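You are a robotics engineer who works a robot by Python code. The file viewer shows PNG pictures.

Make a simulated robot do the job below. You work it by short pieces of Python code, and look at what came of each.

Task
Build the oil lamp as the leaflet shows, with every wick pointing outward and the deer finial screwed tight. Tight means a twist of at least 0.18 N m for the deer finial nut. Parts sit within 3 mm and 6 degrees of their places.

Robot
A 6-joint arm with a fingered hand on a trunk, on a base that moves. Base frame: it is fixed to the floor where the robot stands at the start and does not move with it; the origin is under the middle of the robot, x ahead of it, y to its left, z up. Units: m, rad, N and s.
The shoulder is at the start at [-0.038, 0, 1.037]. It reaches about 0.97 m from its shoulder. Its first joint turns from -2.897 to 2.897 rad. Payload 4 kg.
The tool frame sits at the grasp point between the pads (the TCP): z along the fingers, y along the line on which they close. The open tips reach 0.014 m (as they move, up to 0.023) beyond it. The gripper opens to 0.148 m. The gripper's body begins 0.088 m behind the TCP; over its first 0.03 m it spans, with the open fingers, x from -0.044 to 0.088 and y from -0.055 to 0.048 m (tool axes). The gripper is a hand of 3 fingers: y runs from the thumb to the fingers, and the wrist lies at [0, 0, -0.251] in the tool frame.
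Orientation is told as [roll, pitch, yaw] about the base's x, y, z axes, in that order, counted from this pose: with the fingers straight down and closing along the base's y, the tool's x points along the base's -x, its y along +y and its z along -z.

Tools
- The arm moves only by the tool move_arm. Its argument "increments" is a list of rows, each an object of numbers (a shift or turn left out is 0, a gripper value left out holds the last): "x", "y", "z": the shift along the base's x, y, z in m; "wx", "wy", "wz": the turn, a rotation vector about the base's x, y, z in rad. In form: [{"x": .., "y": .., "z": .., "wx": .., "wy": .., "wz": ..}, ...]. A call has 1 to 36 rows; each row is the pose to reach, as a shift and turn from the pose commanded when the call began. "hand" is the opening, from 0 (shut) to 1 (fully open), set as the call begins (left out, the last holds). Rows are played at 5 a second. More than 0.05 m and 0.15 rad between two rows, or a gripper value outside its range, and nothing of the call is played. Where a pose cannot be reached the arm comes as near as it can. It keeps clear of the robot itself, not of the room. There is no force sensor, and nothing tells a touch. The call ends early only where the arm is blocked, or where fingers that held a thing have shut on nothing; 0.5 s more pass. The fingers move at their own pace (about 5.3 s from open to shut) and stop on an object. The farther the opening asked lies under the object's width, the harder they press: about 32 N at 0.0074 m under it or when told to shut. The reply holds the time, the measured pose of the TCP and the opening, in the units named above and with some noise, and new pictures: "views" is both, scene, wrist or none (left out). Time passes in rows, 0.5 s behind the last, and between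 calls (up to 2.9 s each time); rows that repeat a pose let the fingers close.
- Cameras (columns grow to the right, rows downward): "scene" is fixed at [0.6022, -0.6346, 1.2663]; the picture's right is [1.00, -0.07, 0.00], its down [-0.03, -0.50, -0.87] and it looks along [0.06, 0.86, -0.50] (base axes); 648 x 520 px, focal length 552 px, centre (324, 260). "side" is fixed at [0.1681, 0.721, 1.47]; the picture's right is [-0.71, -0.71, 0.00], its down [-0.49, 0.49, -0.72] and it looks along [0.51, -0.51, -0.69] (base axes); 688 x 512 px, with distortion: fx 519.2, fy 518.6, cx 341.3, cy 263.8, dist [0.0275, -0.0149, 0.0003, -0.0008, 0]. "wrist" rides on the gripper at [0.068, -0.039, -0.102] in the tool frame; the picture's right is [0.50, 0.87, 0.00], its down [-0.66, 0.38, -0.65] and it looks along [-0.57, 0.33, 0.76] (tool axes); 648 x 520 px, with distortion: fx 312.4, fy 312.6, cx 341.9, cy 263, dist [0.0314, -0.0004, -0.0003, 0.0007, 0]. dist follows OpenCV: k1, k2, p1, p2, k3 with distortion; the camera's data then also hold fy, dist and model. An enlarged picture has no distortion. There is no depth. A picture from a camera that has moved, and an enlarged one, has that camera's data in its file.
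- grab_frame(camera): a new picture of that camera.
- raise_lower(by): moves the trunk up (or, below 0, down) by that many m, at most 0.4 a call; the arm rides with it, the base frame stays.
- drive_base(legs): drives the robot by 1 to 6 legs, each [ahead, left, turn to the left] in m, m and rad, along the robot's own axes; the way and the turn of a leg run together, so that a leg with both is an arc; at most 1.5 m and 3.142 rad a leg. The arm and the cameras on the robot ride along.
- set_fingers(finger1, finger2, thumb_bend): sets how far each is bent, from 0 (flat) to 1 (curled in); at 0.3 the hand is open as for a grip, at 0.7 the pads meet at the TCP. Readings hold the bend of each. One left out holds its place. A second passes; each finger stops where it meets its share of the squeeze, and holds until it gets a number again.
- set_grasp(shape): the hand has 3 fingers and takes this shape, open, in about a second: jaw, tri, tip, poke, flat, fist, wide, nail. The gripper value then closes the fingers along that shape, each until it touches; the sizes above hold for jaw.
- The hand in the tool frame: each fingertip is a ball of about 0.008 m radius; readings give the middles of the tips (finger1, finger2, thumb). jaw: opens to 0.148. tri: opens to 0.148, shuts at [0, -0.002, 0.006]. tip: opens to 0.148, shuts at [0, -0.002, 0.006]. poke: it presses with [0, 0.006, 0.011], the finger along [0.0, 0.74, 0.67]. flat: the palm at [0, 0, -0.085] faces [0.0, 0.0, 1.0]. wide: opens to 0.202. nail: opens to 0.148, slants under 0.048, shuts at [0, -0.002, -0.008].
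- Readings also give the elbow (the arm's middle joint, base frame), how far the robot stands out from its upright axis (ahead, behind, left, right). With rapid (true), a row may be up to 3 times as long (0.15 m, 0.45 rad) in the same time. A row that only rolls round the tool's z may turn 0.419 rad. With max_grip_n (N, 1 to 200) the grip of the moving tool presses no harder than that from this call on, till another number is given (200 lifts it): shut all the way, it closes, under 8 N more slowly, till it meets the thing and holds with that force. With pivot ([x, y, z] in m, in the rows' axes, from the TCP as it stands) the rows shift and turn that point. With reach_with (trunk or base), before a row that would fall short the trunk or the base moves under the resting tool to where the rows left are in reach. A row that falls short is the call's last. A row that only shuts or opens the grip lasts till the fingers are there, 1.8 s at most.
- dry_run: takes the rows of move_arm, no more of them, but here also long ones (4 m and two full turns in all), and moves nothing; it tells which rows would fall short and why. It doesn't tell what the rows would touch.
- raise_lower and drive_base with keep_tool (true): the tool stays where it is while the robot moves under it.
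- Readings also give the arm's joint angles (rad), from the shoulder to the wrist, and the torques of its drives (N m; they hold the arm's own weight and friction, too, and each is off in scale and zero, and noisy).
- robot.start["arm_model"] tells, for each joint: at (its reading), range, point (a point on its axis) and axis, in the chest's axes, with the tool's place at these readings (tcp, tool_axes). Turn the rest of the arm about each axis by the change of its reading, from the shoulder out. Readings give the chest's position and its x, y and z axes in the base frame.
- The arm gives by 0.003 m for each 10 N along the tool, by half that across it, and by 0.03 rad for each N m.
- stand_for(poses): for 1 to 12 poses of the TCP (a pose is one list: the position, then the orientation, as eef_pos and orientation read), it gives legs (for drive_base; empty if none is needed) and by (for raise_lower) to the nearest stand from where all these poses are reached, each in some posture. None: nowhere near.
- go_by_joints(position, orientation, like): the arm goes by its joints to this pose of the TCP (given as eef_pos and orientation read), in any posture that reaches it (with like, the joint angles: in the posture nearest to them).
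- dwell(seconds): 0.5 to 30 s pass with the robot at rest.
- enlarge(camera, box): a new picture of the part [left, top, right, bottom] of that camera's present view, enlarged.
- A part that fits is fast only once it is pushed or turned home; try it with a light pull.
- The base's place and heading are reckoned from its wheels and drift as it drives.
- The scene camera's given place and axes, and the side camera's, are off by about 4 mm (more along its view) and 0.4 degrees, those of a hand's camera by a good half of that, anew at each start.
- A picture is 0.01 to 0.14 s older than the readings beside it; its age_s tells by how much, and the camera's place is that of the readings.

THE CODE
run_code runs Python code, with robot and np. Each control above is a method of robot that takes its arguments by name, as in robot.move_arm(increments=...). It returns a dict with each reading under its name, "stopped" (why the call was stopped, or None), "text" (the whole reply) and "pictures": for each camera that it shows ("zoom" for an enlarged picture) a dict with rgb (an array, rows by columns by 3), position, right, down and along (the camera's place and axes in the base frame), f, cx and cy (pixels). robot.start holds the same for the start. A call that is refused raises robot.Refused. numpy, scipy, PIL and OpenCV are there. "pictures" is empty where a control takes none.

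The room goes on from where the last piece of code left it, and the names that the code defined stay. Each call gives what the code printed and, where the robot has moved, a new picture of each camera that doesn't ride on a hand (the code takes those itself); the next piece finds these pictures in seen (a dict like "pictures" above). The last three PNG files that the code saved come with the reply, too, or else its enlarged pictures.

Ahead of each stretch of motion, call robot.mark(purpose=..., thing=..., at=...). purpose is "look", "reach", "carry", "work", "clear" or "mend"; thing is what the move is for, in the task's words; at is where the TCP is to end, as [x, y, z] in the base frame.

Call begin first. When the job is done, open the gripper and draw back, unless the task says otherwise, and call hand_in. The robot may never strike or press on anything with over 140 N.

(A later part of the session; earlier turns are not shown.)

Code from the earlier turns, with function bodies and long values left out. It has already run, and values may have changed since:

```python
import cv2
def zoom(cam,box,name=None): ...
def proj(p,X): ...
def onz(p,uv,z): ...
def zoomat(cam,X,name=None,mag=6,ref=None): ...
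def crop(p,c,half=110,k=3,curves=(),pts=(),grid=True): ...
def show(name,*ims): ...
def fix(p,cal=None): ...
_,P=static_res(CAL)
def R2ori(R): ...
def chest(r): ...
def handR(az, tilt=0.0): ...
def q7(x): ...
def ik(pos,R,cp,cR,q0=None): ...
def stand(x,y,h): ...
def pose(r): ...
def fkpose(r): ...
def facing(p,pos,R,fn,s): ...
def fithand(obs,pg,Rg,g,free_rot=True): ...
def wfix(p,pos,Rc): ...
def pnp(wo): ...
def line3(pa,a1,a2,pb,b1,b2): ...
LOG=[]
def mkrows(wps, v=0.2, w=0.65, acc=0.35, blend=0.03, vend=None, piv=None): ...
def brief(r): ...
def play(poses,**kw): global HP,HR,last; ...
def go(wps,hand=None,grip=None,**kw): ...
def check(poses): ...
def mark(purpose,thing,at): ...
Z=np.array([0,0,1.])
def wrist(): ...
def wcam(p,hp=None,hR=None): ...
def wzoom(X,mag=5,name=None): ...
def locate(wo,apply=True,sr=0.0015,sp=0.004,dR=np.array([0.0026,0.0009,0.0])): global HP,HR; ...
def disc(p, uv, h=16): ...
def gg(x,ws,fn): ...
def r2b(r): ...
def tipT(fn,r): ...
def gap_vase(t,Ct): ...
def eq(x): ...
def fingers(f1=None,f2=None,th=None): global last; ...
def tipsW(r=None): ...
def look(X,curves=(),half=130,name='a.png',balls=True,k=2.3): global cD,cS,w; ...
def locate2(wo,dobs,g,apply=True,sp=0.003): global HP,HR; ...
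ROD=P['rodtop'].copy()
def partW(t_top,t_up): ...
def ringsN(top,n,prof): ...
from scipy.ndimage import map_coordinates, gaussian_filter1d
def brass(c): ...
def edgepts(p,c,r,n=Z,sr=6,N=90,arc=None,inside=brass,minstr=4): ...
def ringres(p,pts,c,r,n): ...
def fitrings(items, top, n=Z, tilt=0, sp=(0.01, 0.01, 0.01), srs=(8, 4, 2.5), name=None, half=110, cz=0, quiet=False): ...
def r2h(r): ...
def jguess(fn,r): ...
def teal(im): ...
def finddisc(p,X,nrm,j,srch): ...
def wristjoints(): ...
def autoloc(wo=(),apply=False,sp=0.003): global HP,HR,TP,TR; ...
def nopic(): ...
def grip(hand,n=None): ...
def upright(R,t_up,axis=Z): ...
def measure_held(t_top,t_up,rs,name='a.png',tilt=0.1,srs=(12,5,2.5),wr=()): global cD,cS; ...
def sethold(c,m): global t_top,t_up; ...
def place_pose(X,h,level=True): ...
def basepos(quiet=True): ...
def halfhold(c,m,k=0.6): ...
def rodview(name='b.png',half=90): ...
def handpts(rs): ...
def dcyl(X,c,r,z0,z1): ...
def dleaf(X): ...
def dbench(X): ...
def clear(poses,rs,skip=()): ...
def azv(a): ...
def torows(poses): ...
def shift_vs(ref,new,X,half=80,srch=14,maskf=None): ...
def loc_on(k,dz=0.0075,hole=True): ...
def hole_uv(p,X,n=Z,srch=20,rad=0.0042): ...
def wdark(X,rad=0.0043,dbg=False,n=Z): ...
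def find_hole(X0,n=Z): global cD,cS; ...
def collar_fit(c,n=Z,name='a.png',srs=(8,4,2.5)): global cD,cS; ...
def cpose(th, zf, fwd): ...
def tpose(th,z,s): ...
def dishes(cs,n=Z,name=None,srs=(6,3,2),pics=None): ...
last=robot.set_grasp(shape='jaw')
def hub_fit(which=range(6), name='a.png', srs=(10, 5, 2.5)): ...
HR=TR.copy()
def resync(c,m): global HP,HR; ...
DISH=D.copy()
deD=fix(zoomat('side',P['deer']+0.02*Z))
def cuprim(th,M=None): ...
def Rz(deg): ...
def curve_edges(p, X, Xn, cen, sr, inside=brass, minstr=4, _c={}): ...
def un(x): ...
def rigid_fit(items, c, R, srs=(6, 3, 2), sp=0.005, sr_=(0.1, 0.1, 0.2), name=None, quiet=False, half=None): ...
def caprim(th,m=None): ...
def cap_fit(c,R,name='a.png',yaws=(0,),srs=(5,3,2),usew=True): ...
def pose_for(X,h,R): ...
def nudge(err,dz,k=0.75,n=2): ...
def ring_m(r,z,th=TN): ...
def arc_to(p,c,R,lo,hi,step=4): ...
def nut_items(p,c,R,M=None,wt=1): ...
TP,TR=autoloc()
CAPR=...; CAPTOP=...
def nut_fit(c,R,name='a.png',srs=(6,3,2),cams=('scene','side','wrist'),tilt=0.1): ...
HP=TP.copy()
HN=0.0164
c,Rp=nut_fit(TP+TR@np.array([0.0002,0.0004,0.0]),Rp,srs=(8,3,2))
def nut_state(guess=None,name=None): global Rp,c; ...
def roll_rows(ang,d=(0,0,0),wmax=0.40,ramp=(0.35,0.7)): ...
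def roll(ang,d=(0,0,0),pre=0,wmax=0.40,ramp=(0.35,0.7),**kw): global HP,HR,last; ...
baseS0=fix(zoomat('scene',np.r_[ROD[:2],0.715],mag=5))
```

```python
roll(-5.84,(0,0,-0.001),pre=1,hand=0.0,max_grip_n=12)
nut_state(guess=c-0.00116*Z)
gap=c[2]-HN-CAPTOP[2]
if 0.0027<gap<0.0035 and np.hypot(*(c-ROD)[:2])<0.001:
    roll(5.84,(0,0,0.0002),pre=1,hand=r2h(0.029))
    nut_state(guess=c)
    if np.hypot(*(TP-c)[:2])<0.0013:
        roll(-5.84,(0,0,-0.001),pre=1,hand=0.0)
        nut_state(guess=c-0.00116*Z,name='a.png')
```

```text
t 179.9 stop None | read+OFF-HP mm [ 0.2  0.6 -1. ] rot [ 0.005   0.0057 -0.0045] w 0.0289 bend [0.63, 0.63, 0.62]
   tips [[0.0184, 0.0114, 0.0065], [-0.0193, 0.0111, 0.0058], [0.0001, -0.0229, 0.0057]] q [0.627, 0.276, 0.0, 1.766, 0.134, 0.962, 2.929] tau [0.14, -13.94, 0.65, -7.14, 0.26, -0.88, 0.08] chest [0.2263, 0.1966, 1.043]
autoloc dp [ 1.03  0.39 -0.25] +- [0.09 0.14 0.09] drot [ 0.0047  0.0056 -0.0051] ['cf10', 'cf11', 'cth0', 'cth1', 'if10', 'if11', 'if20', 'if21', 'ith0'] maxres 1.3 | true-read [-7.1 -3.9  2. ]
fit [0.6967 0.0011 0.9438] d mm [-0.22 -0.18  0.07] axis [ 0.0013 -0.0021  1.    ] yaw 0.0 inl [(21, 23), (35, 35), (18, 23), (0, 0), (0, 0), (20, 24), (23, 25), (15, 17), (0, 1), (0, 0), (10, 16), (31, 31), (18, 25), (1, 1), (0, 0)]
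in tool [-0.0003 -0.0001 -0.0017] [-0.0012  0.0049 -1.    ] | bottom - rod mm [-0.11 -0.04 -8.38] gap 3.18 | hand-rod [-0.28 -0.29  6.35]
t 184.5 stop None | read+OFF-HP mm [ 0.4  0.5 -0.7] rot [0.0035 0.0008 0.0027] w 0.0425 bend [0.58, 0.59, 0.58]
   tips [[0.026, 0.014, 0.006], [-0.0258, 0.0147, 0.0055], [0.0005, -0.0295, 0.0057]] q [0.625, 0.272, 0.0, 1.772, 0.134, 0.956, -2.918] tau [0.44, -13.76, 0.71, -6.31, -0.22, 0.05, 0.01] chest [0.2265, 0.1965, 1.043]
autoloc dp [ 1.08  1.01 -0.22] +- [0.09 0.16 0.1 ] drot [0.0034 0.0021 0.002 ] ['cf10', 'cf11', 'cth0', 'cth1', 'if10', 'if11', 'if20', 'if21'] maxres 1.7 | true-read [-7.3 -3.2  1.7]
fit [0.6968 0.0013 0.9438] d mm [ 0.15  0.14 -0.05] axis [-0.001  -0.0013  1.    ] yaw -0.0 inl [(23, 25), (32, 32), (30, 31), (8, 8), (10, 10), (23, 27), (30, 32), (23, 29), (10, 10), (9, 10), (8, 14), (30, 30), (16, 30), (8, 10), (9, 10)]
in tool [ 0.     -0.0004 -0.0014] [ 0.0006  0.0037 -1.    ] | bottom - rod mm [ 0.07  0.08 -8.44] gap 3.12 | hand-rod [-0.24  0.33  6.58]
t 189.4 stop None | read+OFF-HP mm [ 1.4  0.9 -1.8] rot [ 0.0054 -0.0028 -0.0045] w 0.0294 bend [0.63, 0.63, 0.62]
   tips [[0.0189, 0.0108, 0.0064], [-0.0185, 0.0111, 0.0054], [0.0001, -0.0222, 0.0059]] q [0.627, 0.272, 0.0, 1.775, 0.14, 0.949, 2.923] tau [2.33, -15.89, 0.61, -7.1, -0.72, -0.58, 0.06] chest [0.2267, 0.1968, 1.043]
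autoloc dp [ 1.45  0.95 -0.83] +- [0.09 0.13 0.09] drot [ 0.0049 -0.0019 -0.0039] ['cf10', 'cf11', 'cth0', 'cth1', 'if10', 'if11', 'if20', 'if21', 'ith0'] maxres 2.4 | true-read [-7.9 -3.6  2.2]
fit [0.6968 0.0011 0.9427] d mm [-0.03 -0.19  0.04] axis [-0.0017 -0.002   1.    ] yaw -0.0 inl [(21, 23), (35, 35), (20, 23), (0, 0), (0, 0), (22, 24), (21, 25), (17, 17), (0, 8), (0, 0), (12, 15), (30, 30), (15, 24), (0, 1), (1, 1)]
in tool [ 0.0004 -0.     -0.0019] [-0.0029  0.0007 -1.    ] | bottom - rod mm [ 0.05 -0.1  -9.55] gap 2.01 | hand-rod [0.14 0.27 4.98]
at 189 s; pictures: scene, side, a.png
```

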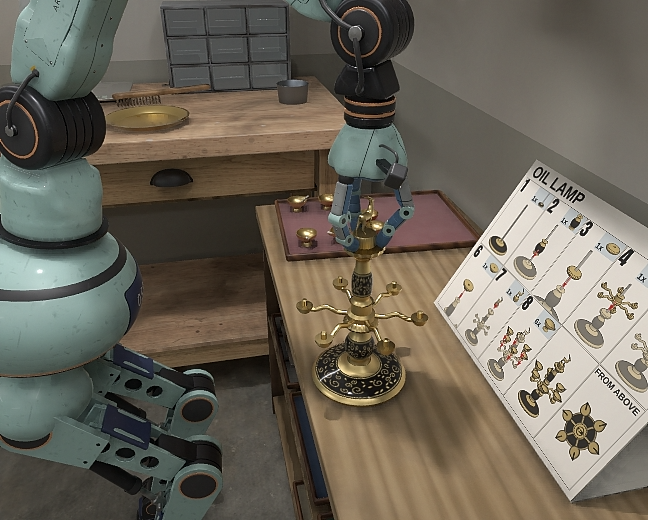

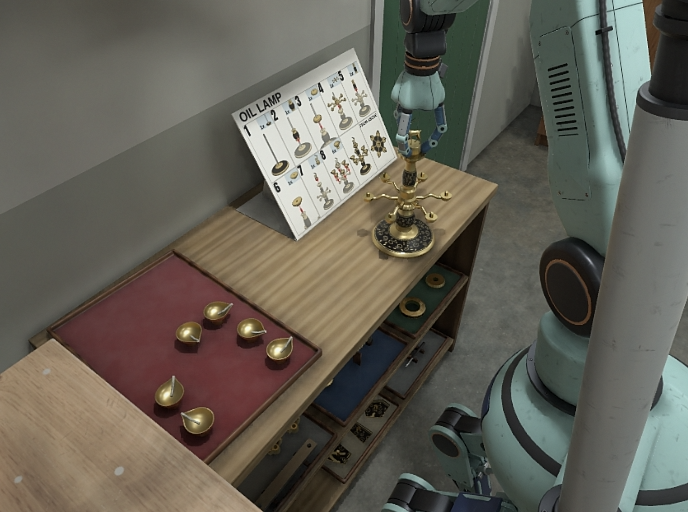

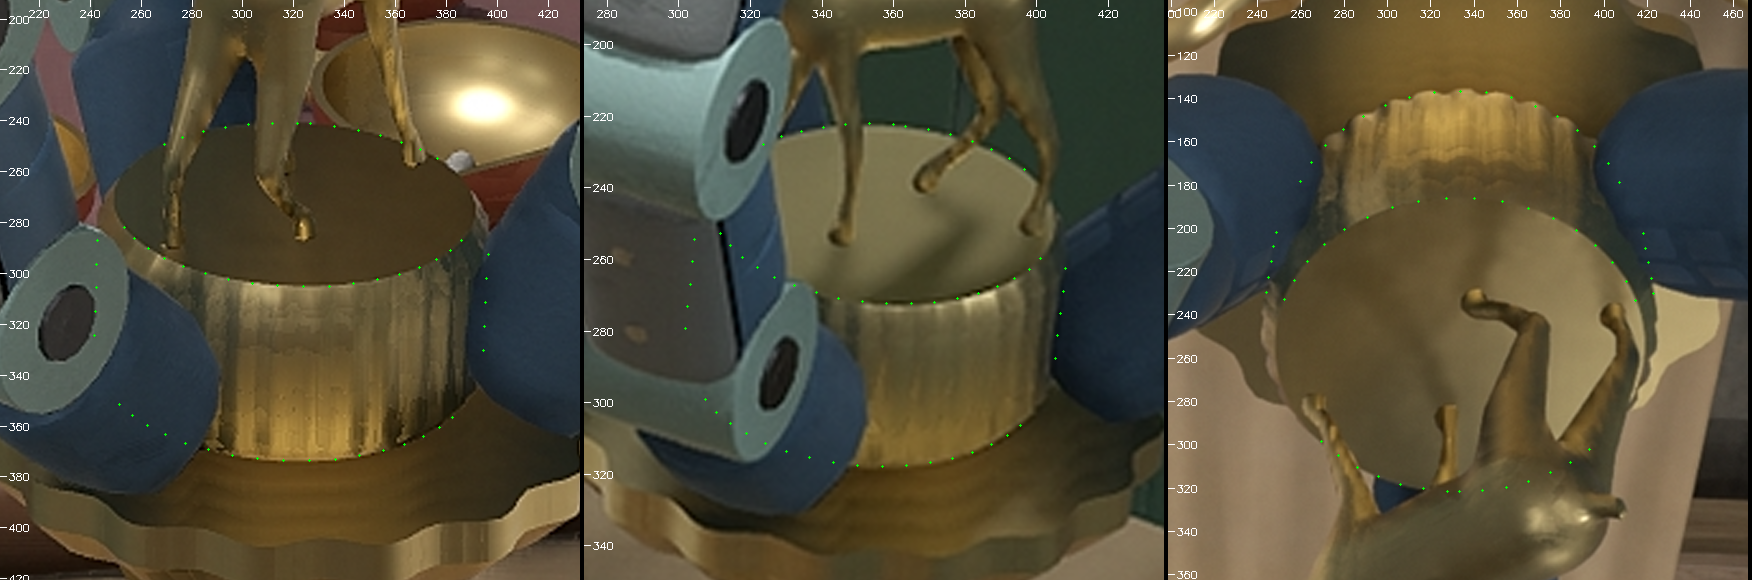

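```python
def roll(ang,d=(0,0,0),pre=0,wmax=0.40,ramp=(0.35,0.7),early=1.0,**kw):
    global HP,HR,last
    rows=roll_rows(ang,d,wmax,ramp)
    for r_ in rows:
        k=min(1,early*r_['wz']/ang);r_.update(x=float(d[0]*k),y=float(d[1]*k),z=float(d[2]*k))
    r=robot.move_arm(increments=[dict(x=0.0)]*pre+rows,**kw);last=r;HP=HP+np.array(d,float);HR=Rz(np.degrees(ang))@HR;LOG.append((HP.copy(),HR.copy(),r));brief(r)
    if r['stopped']: print(r['text']);raise RuntimeError('stopped')
roll(5.84,(0,0,0.0018),pre=1,hand=r2h(0.029),early=2.5)
nut_state(guess=c)
if np.hypot(*(TP-c)[:2])<0.0013 and 0.9418<TP[2]<0.9442:
    roll(-5.84,(0,0,-0.0009),pre=1,hand=0.0)
    nut_state(guess=c-0.00116*Z,name='a.png')
```

```text
t 194.1 stop None | read+OFF-HP mm [ 0.2 -1.  -0.6] rot [0.0077 0.0024 0.0057] w 0.0418 bend [0.59, 0.59, 0.59]
   tips [[0.0247, 0.0137, 0.006], [-0.0255, 0.0146, 0.0051], [0.0, -0.0292, 0.005]] q [0.628, 0.272, 0.0, 1.772, 0.14, 0.96, -2.927] tau [0.74, -14.34, 0.72, -6.44, -0.08, 0.09, 0.04] chest [0.2266, 0.1965, 1.043]
autoloc dp [ 0.53  0.11 -0.74] +- [0.09 0.16 0.1 ] drot [0.0075 0.0033 0.0053] ['cf10', 'cf11', 'cth0', 'cth1', 'if10', 'if11', 'if20', 'if21'] maxres 1.5 | true-read [-7.6 -2.6  1.1]
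fit [0.6968 0.0012 0.9426] d mm [ 0.02  0.09 -0.06] axis [-0.0016  0.0002  1.    ] yaw 0.0 inl [(19, 22), (35, 35), (26, 32), (7, 7), (10, 10), (22, 25), (31, 33), (25, 28), (10, 10), (6, 7), (14, 21), (33, 33), (11, 27), (8, 9), (5, 10)]
in tool [-0.001  -0.0002  0.0001] [-0.0023  0.0088 -1.    ] | bottom - rod mm [ 0.08 -0.04 -9.61] gap 1.95 | hand-rod [-0.78 -0.57  6.86]
t 198.7 stop None | read+OFF-HP mm [ 0.5 -0.3 -1.3] rot [ 0.0031  0.0032 -0.0055] w 0.0294 bend [0.63, 0.63, 0.62]
   tips [[0.0193, 0.0108, 0.0058], [-0.0196, 0.0111, 0.0047], [0.0001, -0.0207, 0.0043]] q [0.625, 0.274, 0.0, 1.77, 0.133, 0.956, 2.93] tau [-0.83, -16.09, 0.79, -6.69, 0.61, -0.02, 0.07] chest [0.2266, 0.1962, 1.043]
autoloc dp [ 1.36  0.03 -1.4 ] +- [0.09 0.13 0.08] drot [ 0.0027  0.004  -0.0056] ['cf10', 'cf11', 'cth0', 'cth1', 'if10', 'if11', 'if20', 'if21', 'ith0'] maxres 0.6 | true-read [-7.1 -3.3  1.1]
fit [0.6968 0.0011 0.9415] d mm [-0.04 -0.06  0.06] axis [-0.0005 -0.0021  1.    ] yaw -0.0 inl [(18, 19), (32, 33), (16, 20), (0, 0), (0, 0), (23, 23), (23, 23), (16, 16), (6, 8), (0, 0), (11, 19), (32, 33), (16, 24), (0, 1), (1, 1)]
in tool [-0.0005  0.0002 -0.0004] [ 0.0008  0.0045 -1.    ] | bottom - rod mm [  0.02  -0.07 -10.71] gap 0.85 | hand-rod [ 0.05 -0.65  5.3 ]
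at 199 s; pictures: scene, side, a.png
```

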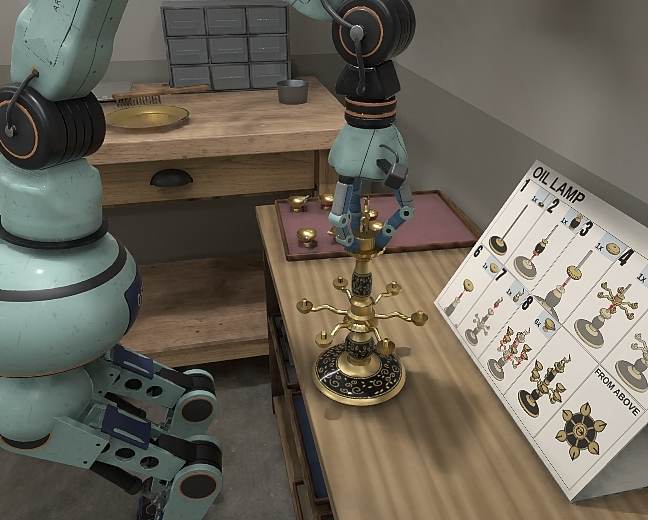

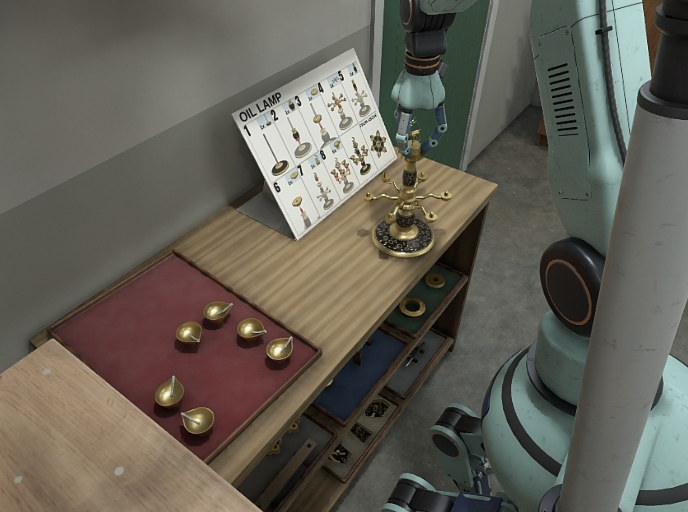

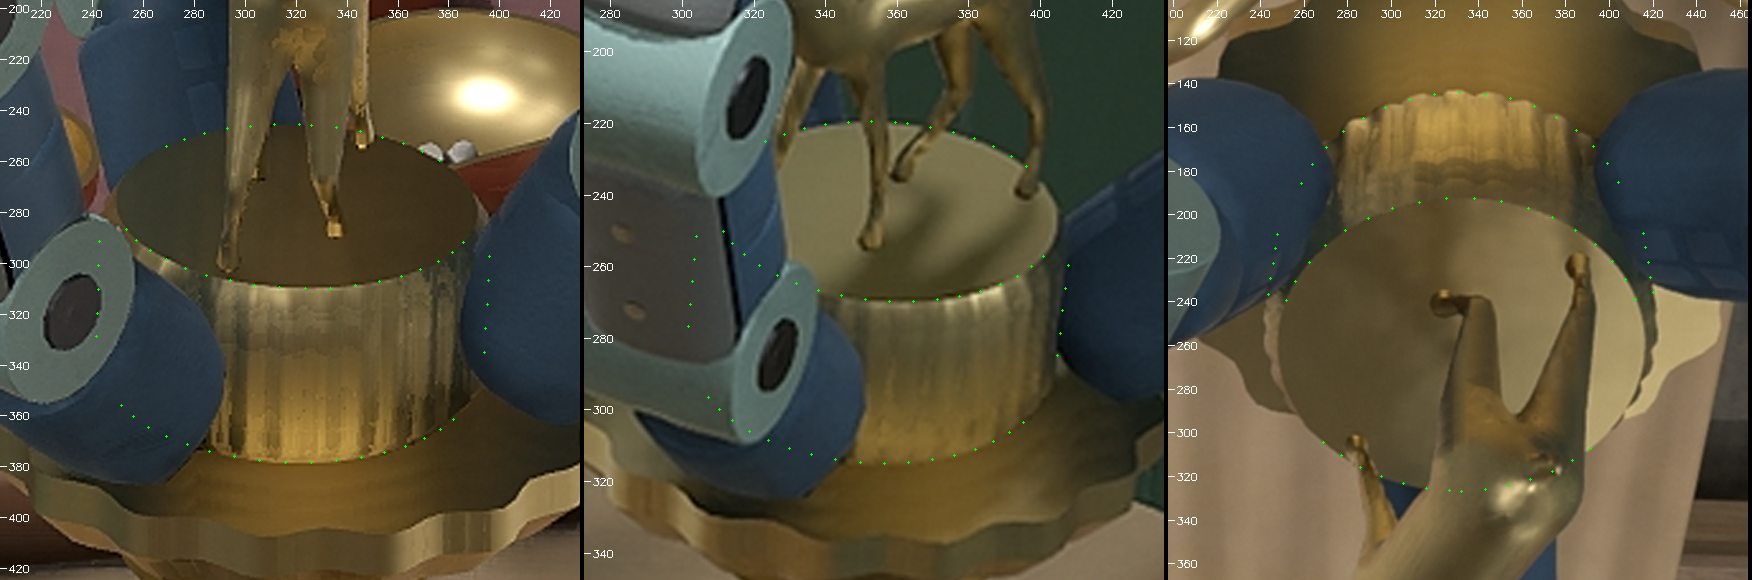

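```python
roll(5.84,(0.0003,0.0004,0.0008),pre=1,hand=r2h(0.029),early=2.5)
nut_state(guess=c)
def tau6(n=8):
    T=np.array([robot.grab_frame(camera='wrist').get('joint torques',[np.nan]*7) for i in range(n)]);return T
print(tau6(4))
cc,CR=cap_fit(CAPTOP,CAPR,name=None,usew=False,yaws=(0,-7,7))
if np.hypot(*(TP-c)[:2])<0.0013 and 0.9412<TP[2]<0.9434:
    roll(-2.8,(0,0,-0.0003),pre=1,hand=0.0,max_grip_n=18)
    nut_state(guess=c-0.00056*Z,name='a.png')
```

```text
t 203.4 stop None | read+OFF-HP mm [ 0.7 -0.7 -0.2] rot [0.0042 0.003  0.0007] w 0.0421 bend [0.59, 0.59, 0.59]
   tips [[0.0243, 0.015, 0.0056], [-0.0246, 0.0152, 0.0057], [-0.0003, -0.0292, 0.0054]] q [0.625, 0.271, 0.0, 1.772, 0.133, 0.958, -2.915] tau [0.35, -13.63, 0.92, -6.35, -0.23, 0.05, 0.1] chest [0.2265, 0.1964, 1.043]
autoloc dp [ 0.27  0.32 -0.01] +- [0.09 0.15 0.09] drot [0.0039 0.0035 0.0005] ['cf10', 'cf11', 'cth0', 'cth1', 'if10', 'if11', 'if20', 'if21'] maxres 0.7 | true-read [-8.4 -2.7  1.4]
fit [0.6967 0.0012 0.9414] d mm [-0.07  0.14 -0.05] axis [ 0.0021 -0.0004  1.    ] yaw 0.0 inl [(20, 22), (32, 32), (22, 30), (4, 6), (10, 10), (22, 25), (33, 34), (25, 30), (9, 9), (5, 6), (12, 19), (8, 25), (23, 31), (0, 8), (0, 10)]
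in tool [-0.0005 -0.0005  0.0018] [-0.0015  0.0034 -1.    ] | bottom - rod mm [ -0.09   0.04 -10.76] gap 0.8 | hand-rod [-0.75  0.04  7.49]
[[nan nan nan nan nan nan nan]
 [nan nan nan nan nan nan nan]
 [nan nan nan nan nan nan nan]
 [nan nan nan nan nan nan nan]]
fit [0.6971 0.0016 0.9242] d mm [-0.03  0.14 -0.08] axis [ 0.0003 -0.0024  1.    ] yaw 10.1 inl [(64, 71), (75, 85)]
t 206.6 stop None | read+OFF-HP mm [ 1.7  1.2 -0.8] rot [-0.0067 -0.0003 -0.0003] w 0.03 bend [0.64, 0.63, 0.62]
   tips [[0.018, 0.0095, 0.005], [-0.0181, 0.0113, 0.005], [0.0, -0.0218, 0.0048]] q [0.62, 0.267, 0.0, 1.778, 0.126, 0.942, -0.103] tau [-0.42, -16.68, 0.9, -6.39, 0.65, 0.91, 0.21] chest [0.2276, 0.197, 1.0425]
autoloc dp [ 1.4   0.6  -1.44] +- [0.11 0.15 0.11] drot [-0.0067 -0.0022 -0.0002] ['cf10', 'cf11', 'cth0', 'cth1', 'if10', 'if11', 'ith0', 'ith1'] maxres 4.1 | true-read [-8.3 -4.3  0.6]
fit [0.6967 0.0011 0.941 ] d mm [ 0.01 -0.16  0.13] axis [0.0025 0.0013 1.    ] yaw -0.0 inl [(13, 15), (20, 20), (10, 17), (0, 0), (8, 8), (17, 19), (22, 22), (18, 20), (0, 0), (0, 0), (6, 20), (33, 35), (14, 20), (0, 0), (0, 0)]
in tool [-0.0006 -0.0002  0.0005] [-0.0032  0.0064 -1.    ] | bottom - rod mm [ -0.09  -0.15 -11.19] gap 0.37 | hand-rod [0.38 0.33 5.76]
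at 207 s; pictures: scene, side, a.png
```

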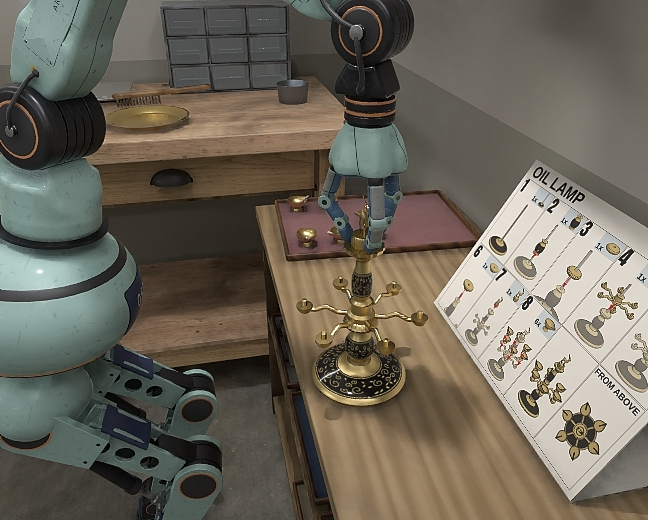

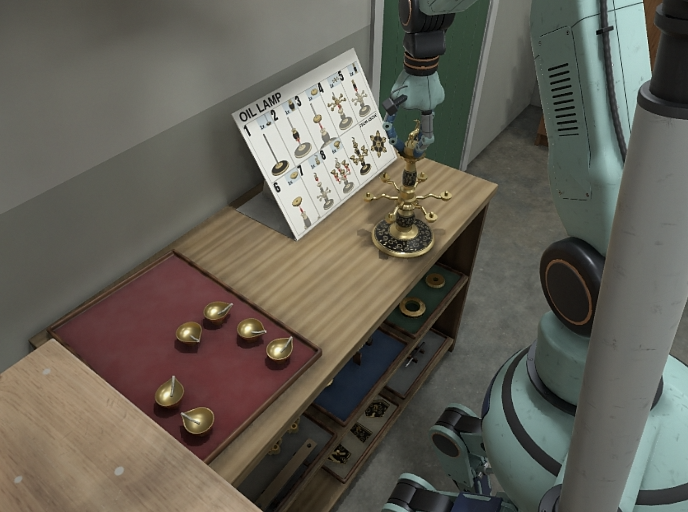

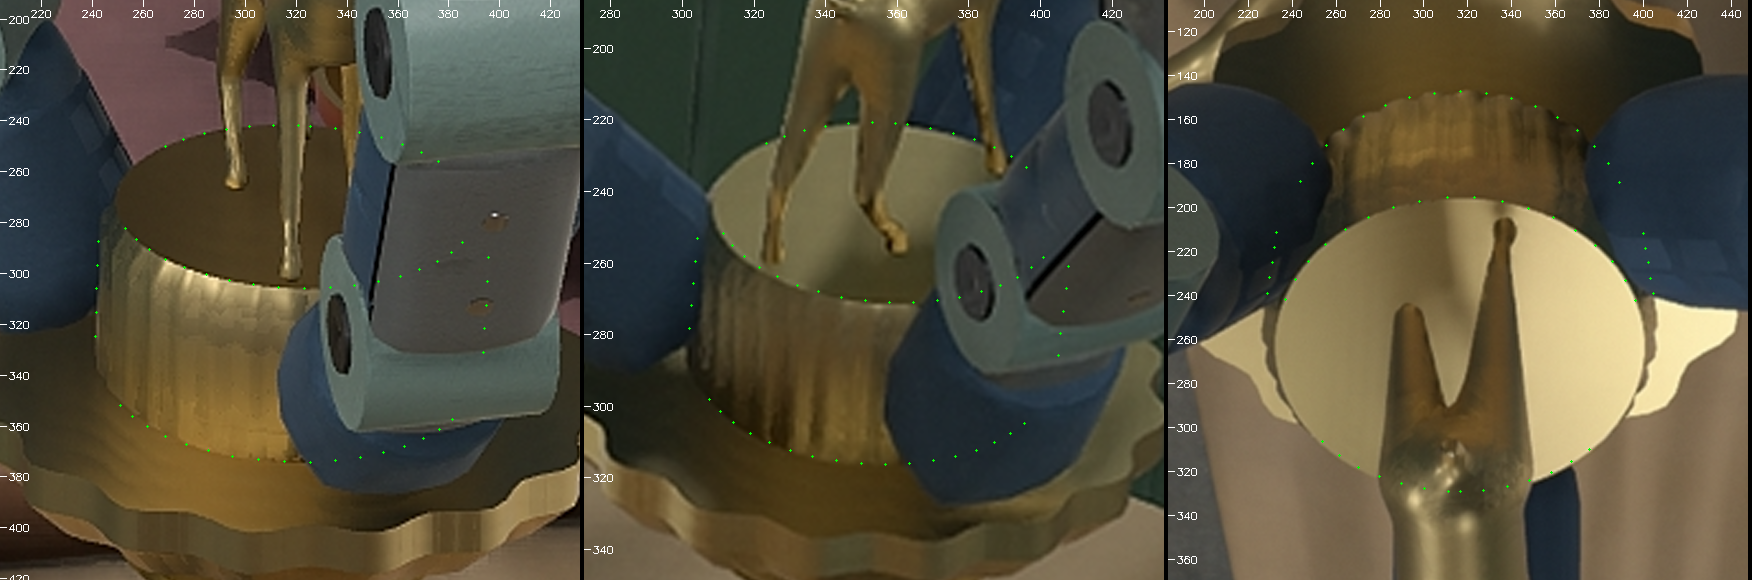

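```python
def polar(p,z=0.7165,rs=np.arange(0.040,0.060,0.001)):
    g=cv2.cvtColor(p['rgb'],cv2.COLOR_RGB2GRAY).astype(np.float32);g=g-cv2.GaussianBlur(g,(0,0),6)
    v=np.array(p['position'])-ROD;a=np.arctan2(v[1],v[0])+np.radians(np.arange(-100,100,0.25));o=[]
    for r in rs:
        uv=proj(p,np.c_[ROD[0]+r*np.cos(a),ROD[1]+r*np.sin(a),z+0*a]);o.append(map_coordinates(g,[uv[:,1],uv[:,0]],order=1))
    return np.array(o)
def base_turn():
    p=fix(zoomat('scene',np.r_[ROD[:2],0.715],mag=5));A=polar(baseS0);B=polar(p);n=A.shape[1];sh=np.arange(-160,161)
    sc=[np.corrcoef(A[:,160:n-160].ravel(),B[:,160+s:n-160+s].ravel())[0,1] for s in sh];i=int(np.argmax(sc));print('base turned deg',sh[i]*0.25,'corr',round(sc[i],2));return p
pb=base_turn()
cc,CR=cap_fit(CAPTOP,CAPR,name=None,usew=False,yaws=(0,-7,7))
D_=dishes(DISH[[1,4]]);print(np.degrees(np.arctan2(*(D_[0]-D_[1])[[1,0]])))
pw=wcam(wzoom(c,2.2),TP,TR)
f_now=onz(pw,(337,210),c[2]+0.0008)-c;f_0=onz(deD,(332,309),P['deer'][2]+0.0008)-P['deer']
an=lambda v:np.degrees(np.arctan2(v[1],v[0]))
exp_=an(f_0)+57.1-np.degrees(5.844+3*5.84+2.8)
print(f_now,f_0,'foot az',an(f_now),'expected',(exp_+180)%360-180)
print([r['joint torques'][6] for _,_,r in LOG[-30:]])
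show('a.png',baseS0['rgb'],pb['rgb'])
```

```text
base turned deg 0.0 corr 0.9
fit [0.6971 0.0015 0.924 ] d mm [-0.02  0.07 -0.23] axis [-0.0004 -0.0015  1.    ] yaw 7.6 inl [(108, 112), (83, 86)]
fit [ 0.7761 -0.0184  0.8187] d mm [ 0.0496  0.0192 -0.0552] axis [-0. -0.  1.] inl [(78, 85), (64, 74)]
fit [0.6178 0.0215 0.8188] d mm [-0.0727  0.1096 -0.0497] axis [-0. -0.  1.] inl [(79, 87), (84, 87)]
-14.13026778276609
[0.0022 0.0129 0.0008] [0.0024 0.0131 0.0008] foot az 80.33106529656284 expected 77.58542973049725
[0.03, 0.06, 0.01, -0.02, 0.06, 0.05, -0.01, 0.05, -0.03, -0.03, 0.01, 0.01, 0.03, 0.03, 0.04, 0.06, 0.02, 0.05, 0.0, 0.03, 0.07, 0.12, 0.05, 0.08, 0.01, 0.06, 0.04, 0.07, 0.1, 0.21]
at 207 s; pictures: a.png
```

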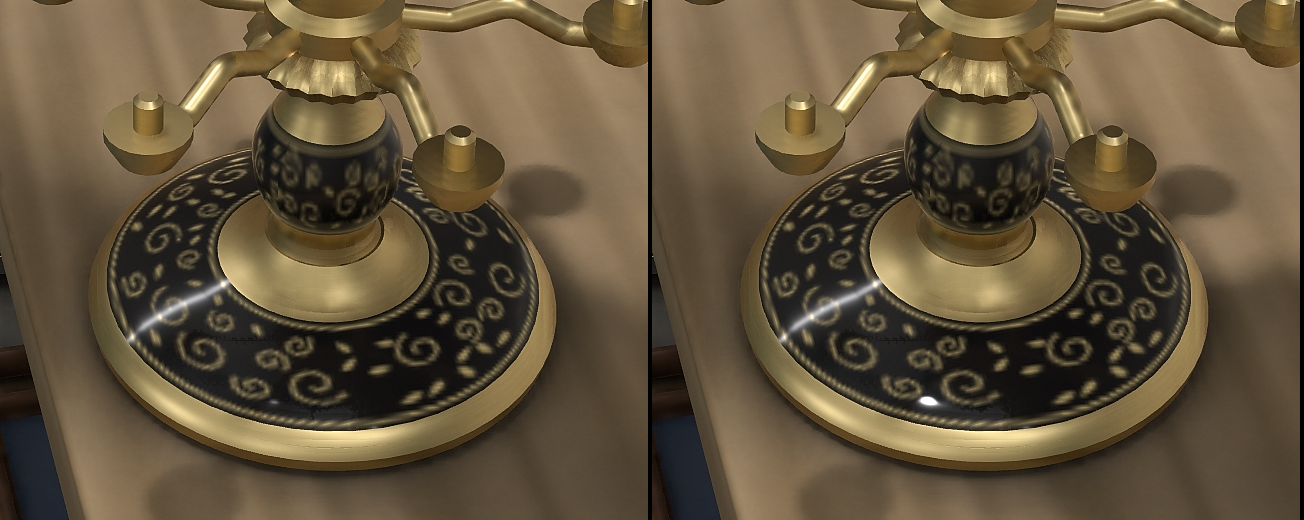

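```python
def nut_polar(p,cc_):
    g=cv2.cvtColor(p['rgb'],cv2.COLOR_RGB2GRAY).astype(np.float32);return g
pw0=pw
roll(-0.2,ramp=(0.5,))
pb=base_turn();cc,CR=cap_fit(CAPTOP,CR,name=None,usew=False,yaws=(0,-7,7))
nut_state(guess=c)
pw1=wcam(wzoom(c,2.2),TP,TR)
show('a.png',crop(pw0,c,110,2.8),crop(pw1,c,110,2.8))
```

```text
t 207.4 stop None | read+OFF-HP mm [ 1.7  1.  -0.8] rot [-0.0045 -0.003   0.0047] w 0.0297 bend [0.63, 0.63, 0.62]
   tips [[0.018, 0.0095, 0.005], [-0.0181, 0.0113, 0.005], [0.0, -0.0218, 0.0048]] q [0.621, 0.269, 0.0, 1.778, 0.129, 0.942, 0.087] tau [-0.07, -16.75, 0.94, -6.29, 0.56, 1.03, 0.24] chest [0.2276, 0.197, 1.0425]
base turned deg 0.0 corr 0.9
fit [0.6971 0.0015 0.924 ] d mm [ 0.01  0.05 -0.25] axis [-0.0011 -0.0014  1.    ] yaw 7.2 inl [(112, 118), (65, 70)]
autoloc dp [ 1.61  0.45 -1.28] +- [0.11 0.17 0.11] drot [-0.005  -0.0033  0.0052] ['cf10', 'cf11', 'cth0', 'cth1', 'if10', 'if11', 'if20', 'if21'] maxres 2.4 | true-read [-8.1 -4.2  0.7]
fit [0.6968 0.0009 0.941 ] d mm [ 0.08 -0.14  0.  ] axis [ 0.0039 -0.0014  1.    ] yaw 0.0 inl [(9, 9), (13, 13), (8, 12), (10, 10), (10, 10), (12, 14), (5, 16), (12, 13), (0, 0), (9, 9), (1, 15), (35, 35), (16, 21), (0, 0), (0, 0)]
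in tool [-0.0007 -0.0002  0.0007] [-0.0011  0.0096 -1.    ] | bottom - rod mm [ -0.03  -0.25 -11.18] gap 0.38 | hand-rod [0.6  0.17 5.92]
at 207 s; pictures: scene, side, a.png
```

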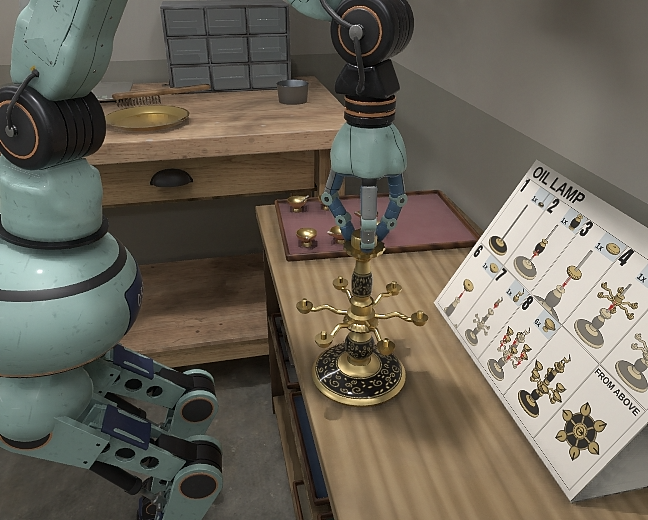

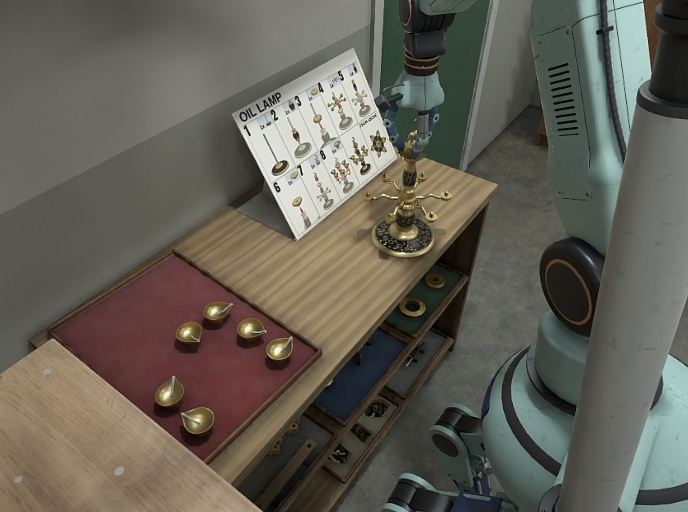

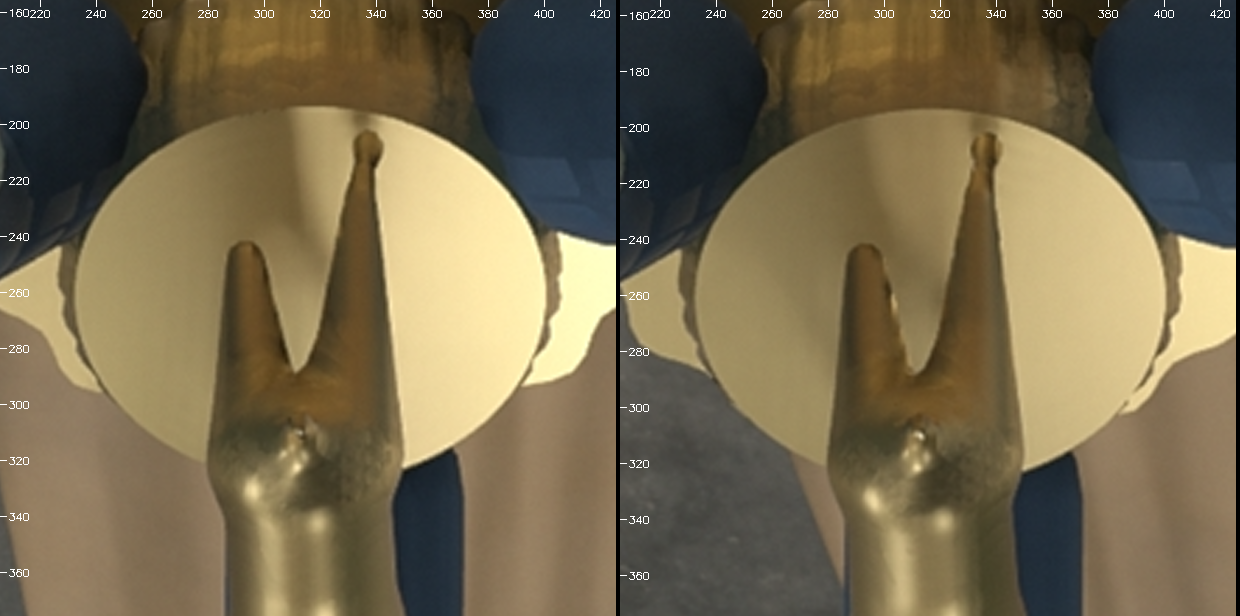

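```python
BOXW=[195,125,490,361]
def wfixed(): return cv2.cvtColor(zoom('wrist',BOXW)['rgb'],cv2.COLOR_RGB2GRAY).astype(np.float32)
g0=wfixed()
def base_turn():
    p=fix(zoomat('scene',np.r_[ROD[:2],0.715],mag=5));A=polar(baseS0);B=polar(p);n=A.shape[1];sh=np.arange(-160,161)
    sc=[np.corrcoef(A[:,160:n-160].ravel(),B[:,160+s:n-160+s].ravel())[0,1] for s in sh];i=int(np.argmax(sc));print('base turned deg',sh[i]*0.25,'corr',round(sc[i],2));return sh[i]*0.25
ims=[crop(pw1,c,110,2)]
for i in range(2):
    roll(-0.3,ramp=(0.5,))
    bt=base_turn();ims.append(crop(wzoom(c,2.2),c,110,2))
    if last['joint torques'][6]>0.39 or abs(bt)>1: break
cc,CR=cap_fit(CAPTOP,CR,name=None,usew=False,yaws=(0,-7,7))
nut_state(guess=c)
show('a.png',*ims)
```

```text
t 208.3 stop None | read+OFF-HP mm [ 1.5  1.3 -1.3] rot [-0.0054  0.0021  0.0077] w 0.0291 bend [0.64, 0.63, 0.62]
   tips [[0.0186, 0.0087, 0.0052], [-0.0198, 0.0103, 0.0048], [-0.0001, -0.0209, 0.0057]] q [0.618, 0.271, 0.0, 1.777, 0.124, 0.946, 0.389] tau [0.7, -16.06, 0.47, -6.38, 0.33, 0.65, 0.22] chest [0.2275, 0.1972, 1.0425]
base turned deg 0.0 corr 0.9
t 209.0 stop None | read+OFF-HP mm [ 0.6  0.5 -2.5] rot [-0.0001 -0.0054  0.0117] w 0.0292 bend [0.63, 0.63, 0.62]
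   tips [[0.0198, 0.0081, 0.0056], [-0.0204, 0.009, 0.0052], [0.0003, -0.0198, 0.0052]] q [0.623, 0.271, 0.0, 1.78, 0.133, 0.942, 0.675] tau [3.16, -15.22, 0.83, -7.52, -0.41, -0.62, 0.39] chest [0.2264, 0.198, 1.0428]
base turned deg 0.0 corr 0.9
fit [0.6972 0.0015 0.9239] d mm [ 0.04  0.04 -0.34] axis [-0.0017  0.0003  1.    ] yaw 6.4 inl [(80, 84), (80, 85)]
autoloc dp [ 0.85  2.97 -0.04] +- [0.15 0.28 0.36] drot [-0.0002 -0.0051  0.0114] ['cf10', 'cf11', 'cf20', 'cf21', 'if10', 'if11', 'if20', 'if21'] maxres 8.1 | true-read [-7.7 -1.2  3.7]
fit [0.6968 0.0012 0.9409] d mm [-0.03  0.24 -0.15] axis [-0.0012 -0.0027  1.    ] yaw -0.0 inl [(15, 19), (28, 29), (16, 21), (9, 9), (0, 0), (16, 17), (16, 17), (15, 15), (2, 4), (0, 0), (7, 15), (8, 14), (9, 12), (2, 3), (0, 0)]
in tool [-0.0008  0.0026  0.0021] [ 0.0026  0.004  -1.    ] | bottom - rod mm [  0.03   0.02 -11.33] gap 0.23 | hand-rod [-0.16  2.69  7.16]
at 209 s; pictures: scene, side, a.png
```

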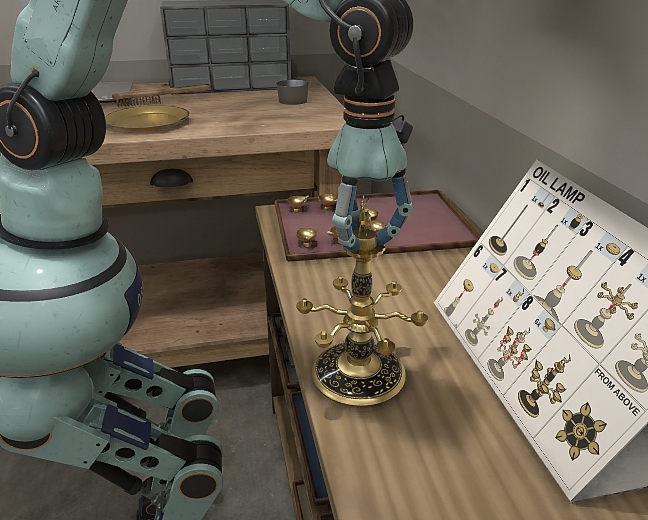

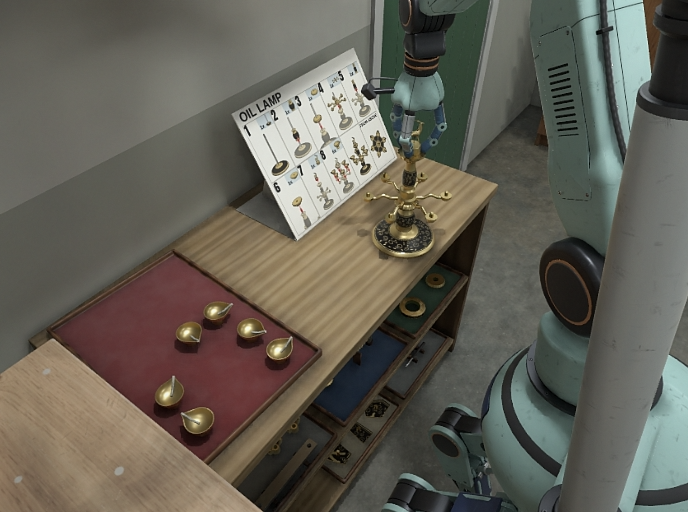

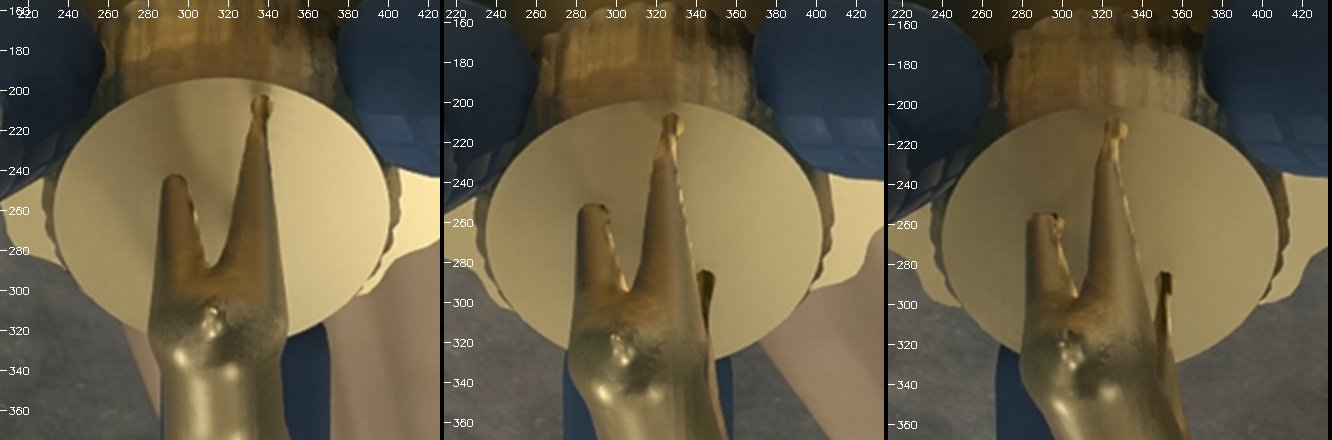

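```python
sN0=fix(zoomat('scene',c+0.02*Z));dN0=fix(zoomat('side',c+0.02*Z));w0_=wzoom(c,2.2)
roll(-0.14,(0,0,0.0003),ramp=(0.5,))
bt=base_turn()
sN1=fix(zoomat('scene',c+0.02*Z));dN1=fix(zoomat('side',c+0.02*Z));w1_=wzoom(c,2.2)
show('a.png',crop(w0_,(322,262),110,2.6),crop(w1_,(322,262),110,2.6))
show('b.png',crop(sN0,c+0.01*Z,150,2),crop(sN1,c+0.01*Z,150,2))
show('c.png',crop(dN0,c+0.015*Z,120,2.5),crop(dN1,c+0.015*Z,120,2.5))
```

```text
t 209.7 stop None | read+OFF-HP mm [ 1.8  1.7 -1.9] rot [-0.0036  0.0023  0.0157] w 0.0285 bend [0.63, 0.62, 0.63]
   tips [[0.0208, 0.0073, 0.0063], [-0.0199, 0.0106, 0.0062], [0.0003, -0.0198, 0.0052]] q [0.618, 0.269, 0.0, 1.778, 0.126, 0.946, 0.82] tau [3.86, -16.59, 0.91, -7.52, -0.98, -0.72, 0.38] chest [0.2266, 0.1981, 1.0428]
base turned deg 0.0 corr 0.9
at 210 s; pictures: scene, side, a.png, b.png, c.png
```

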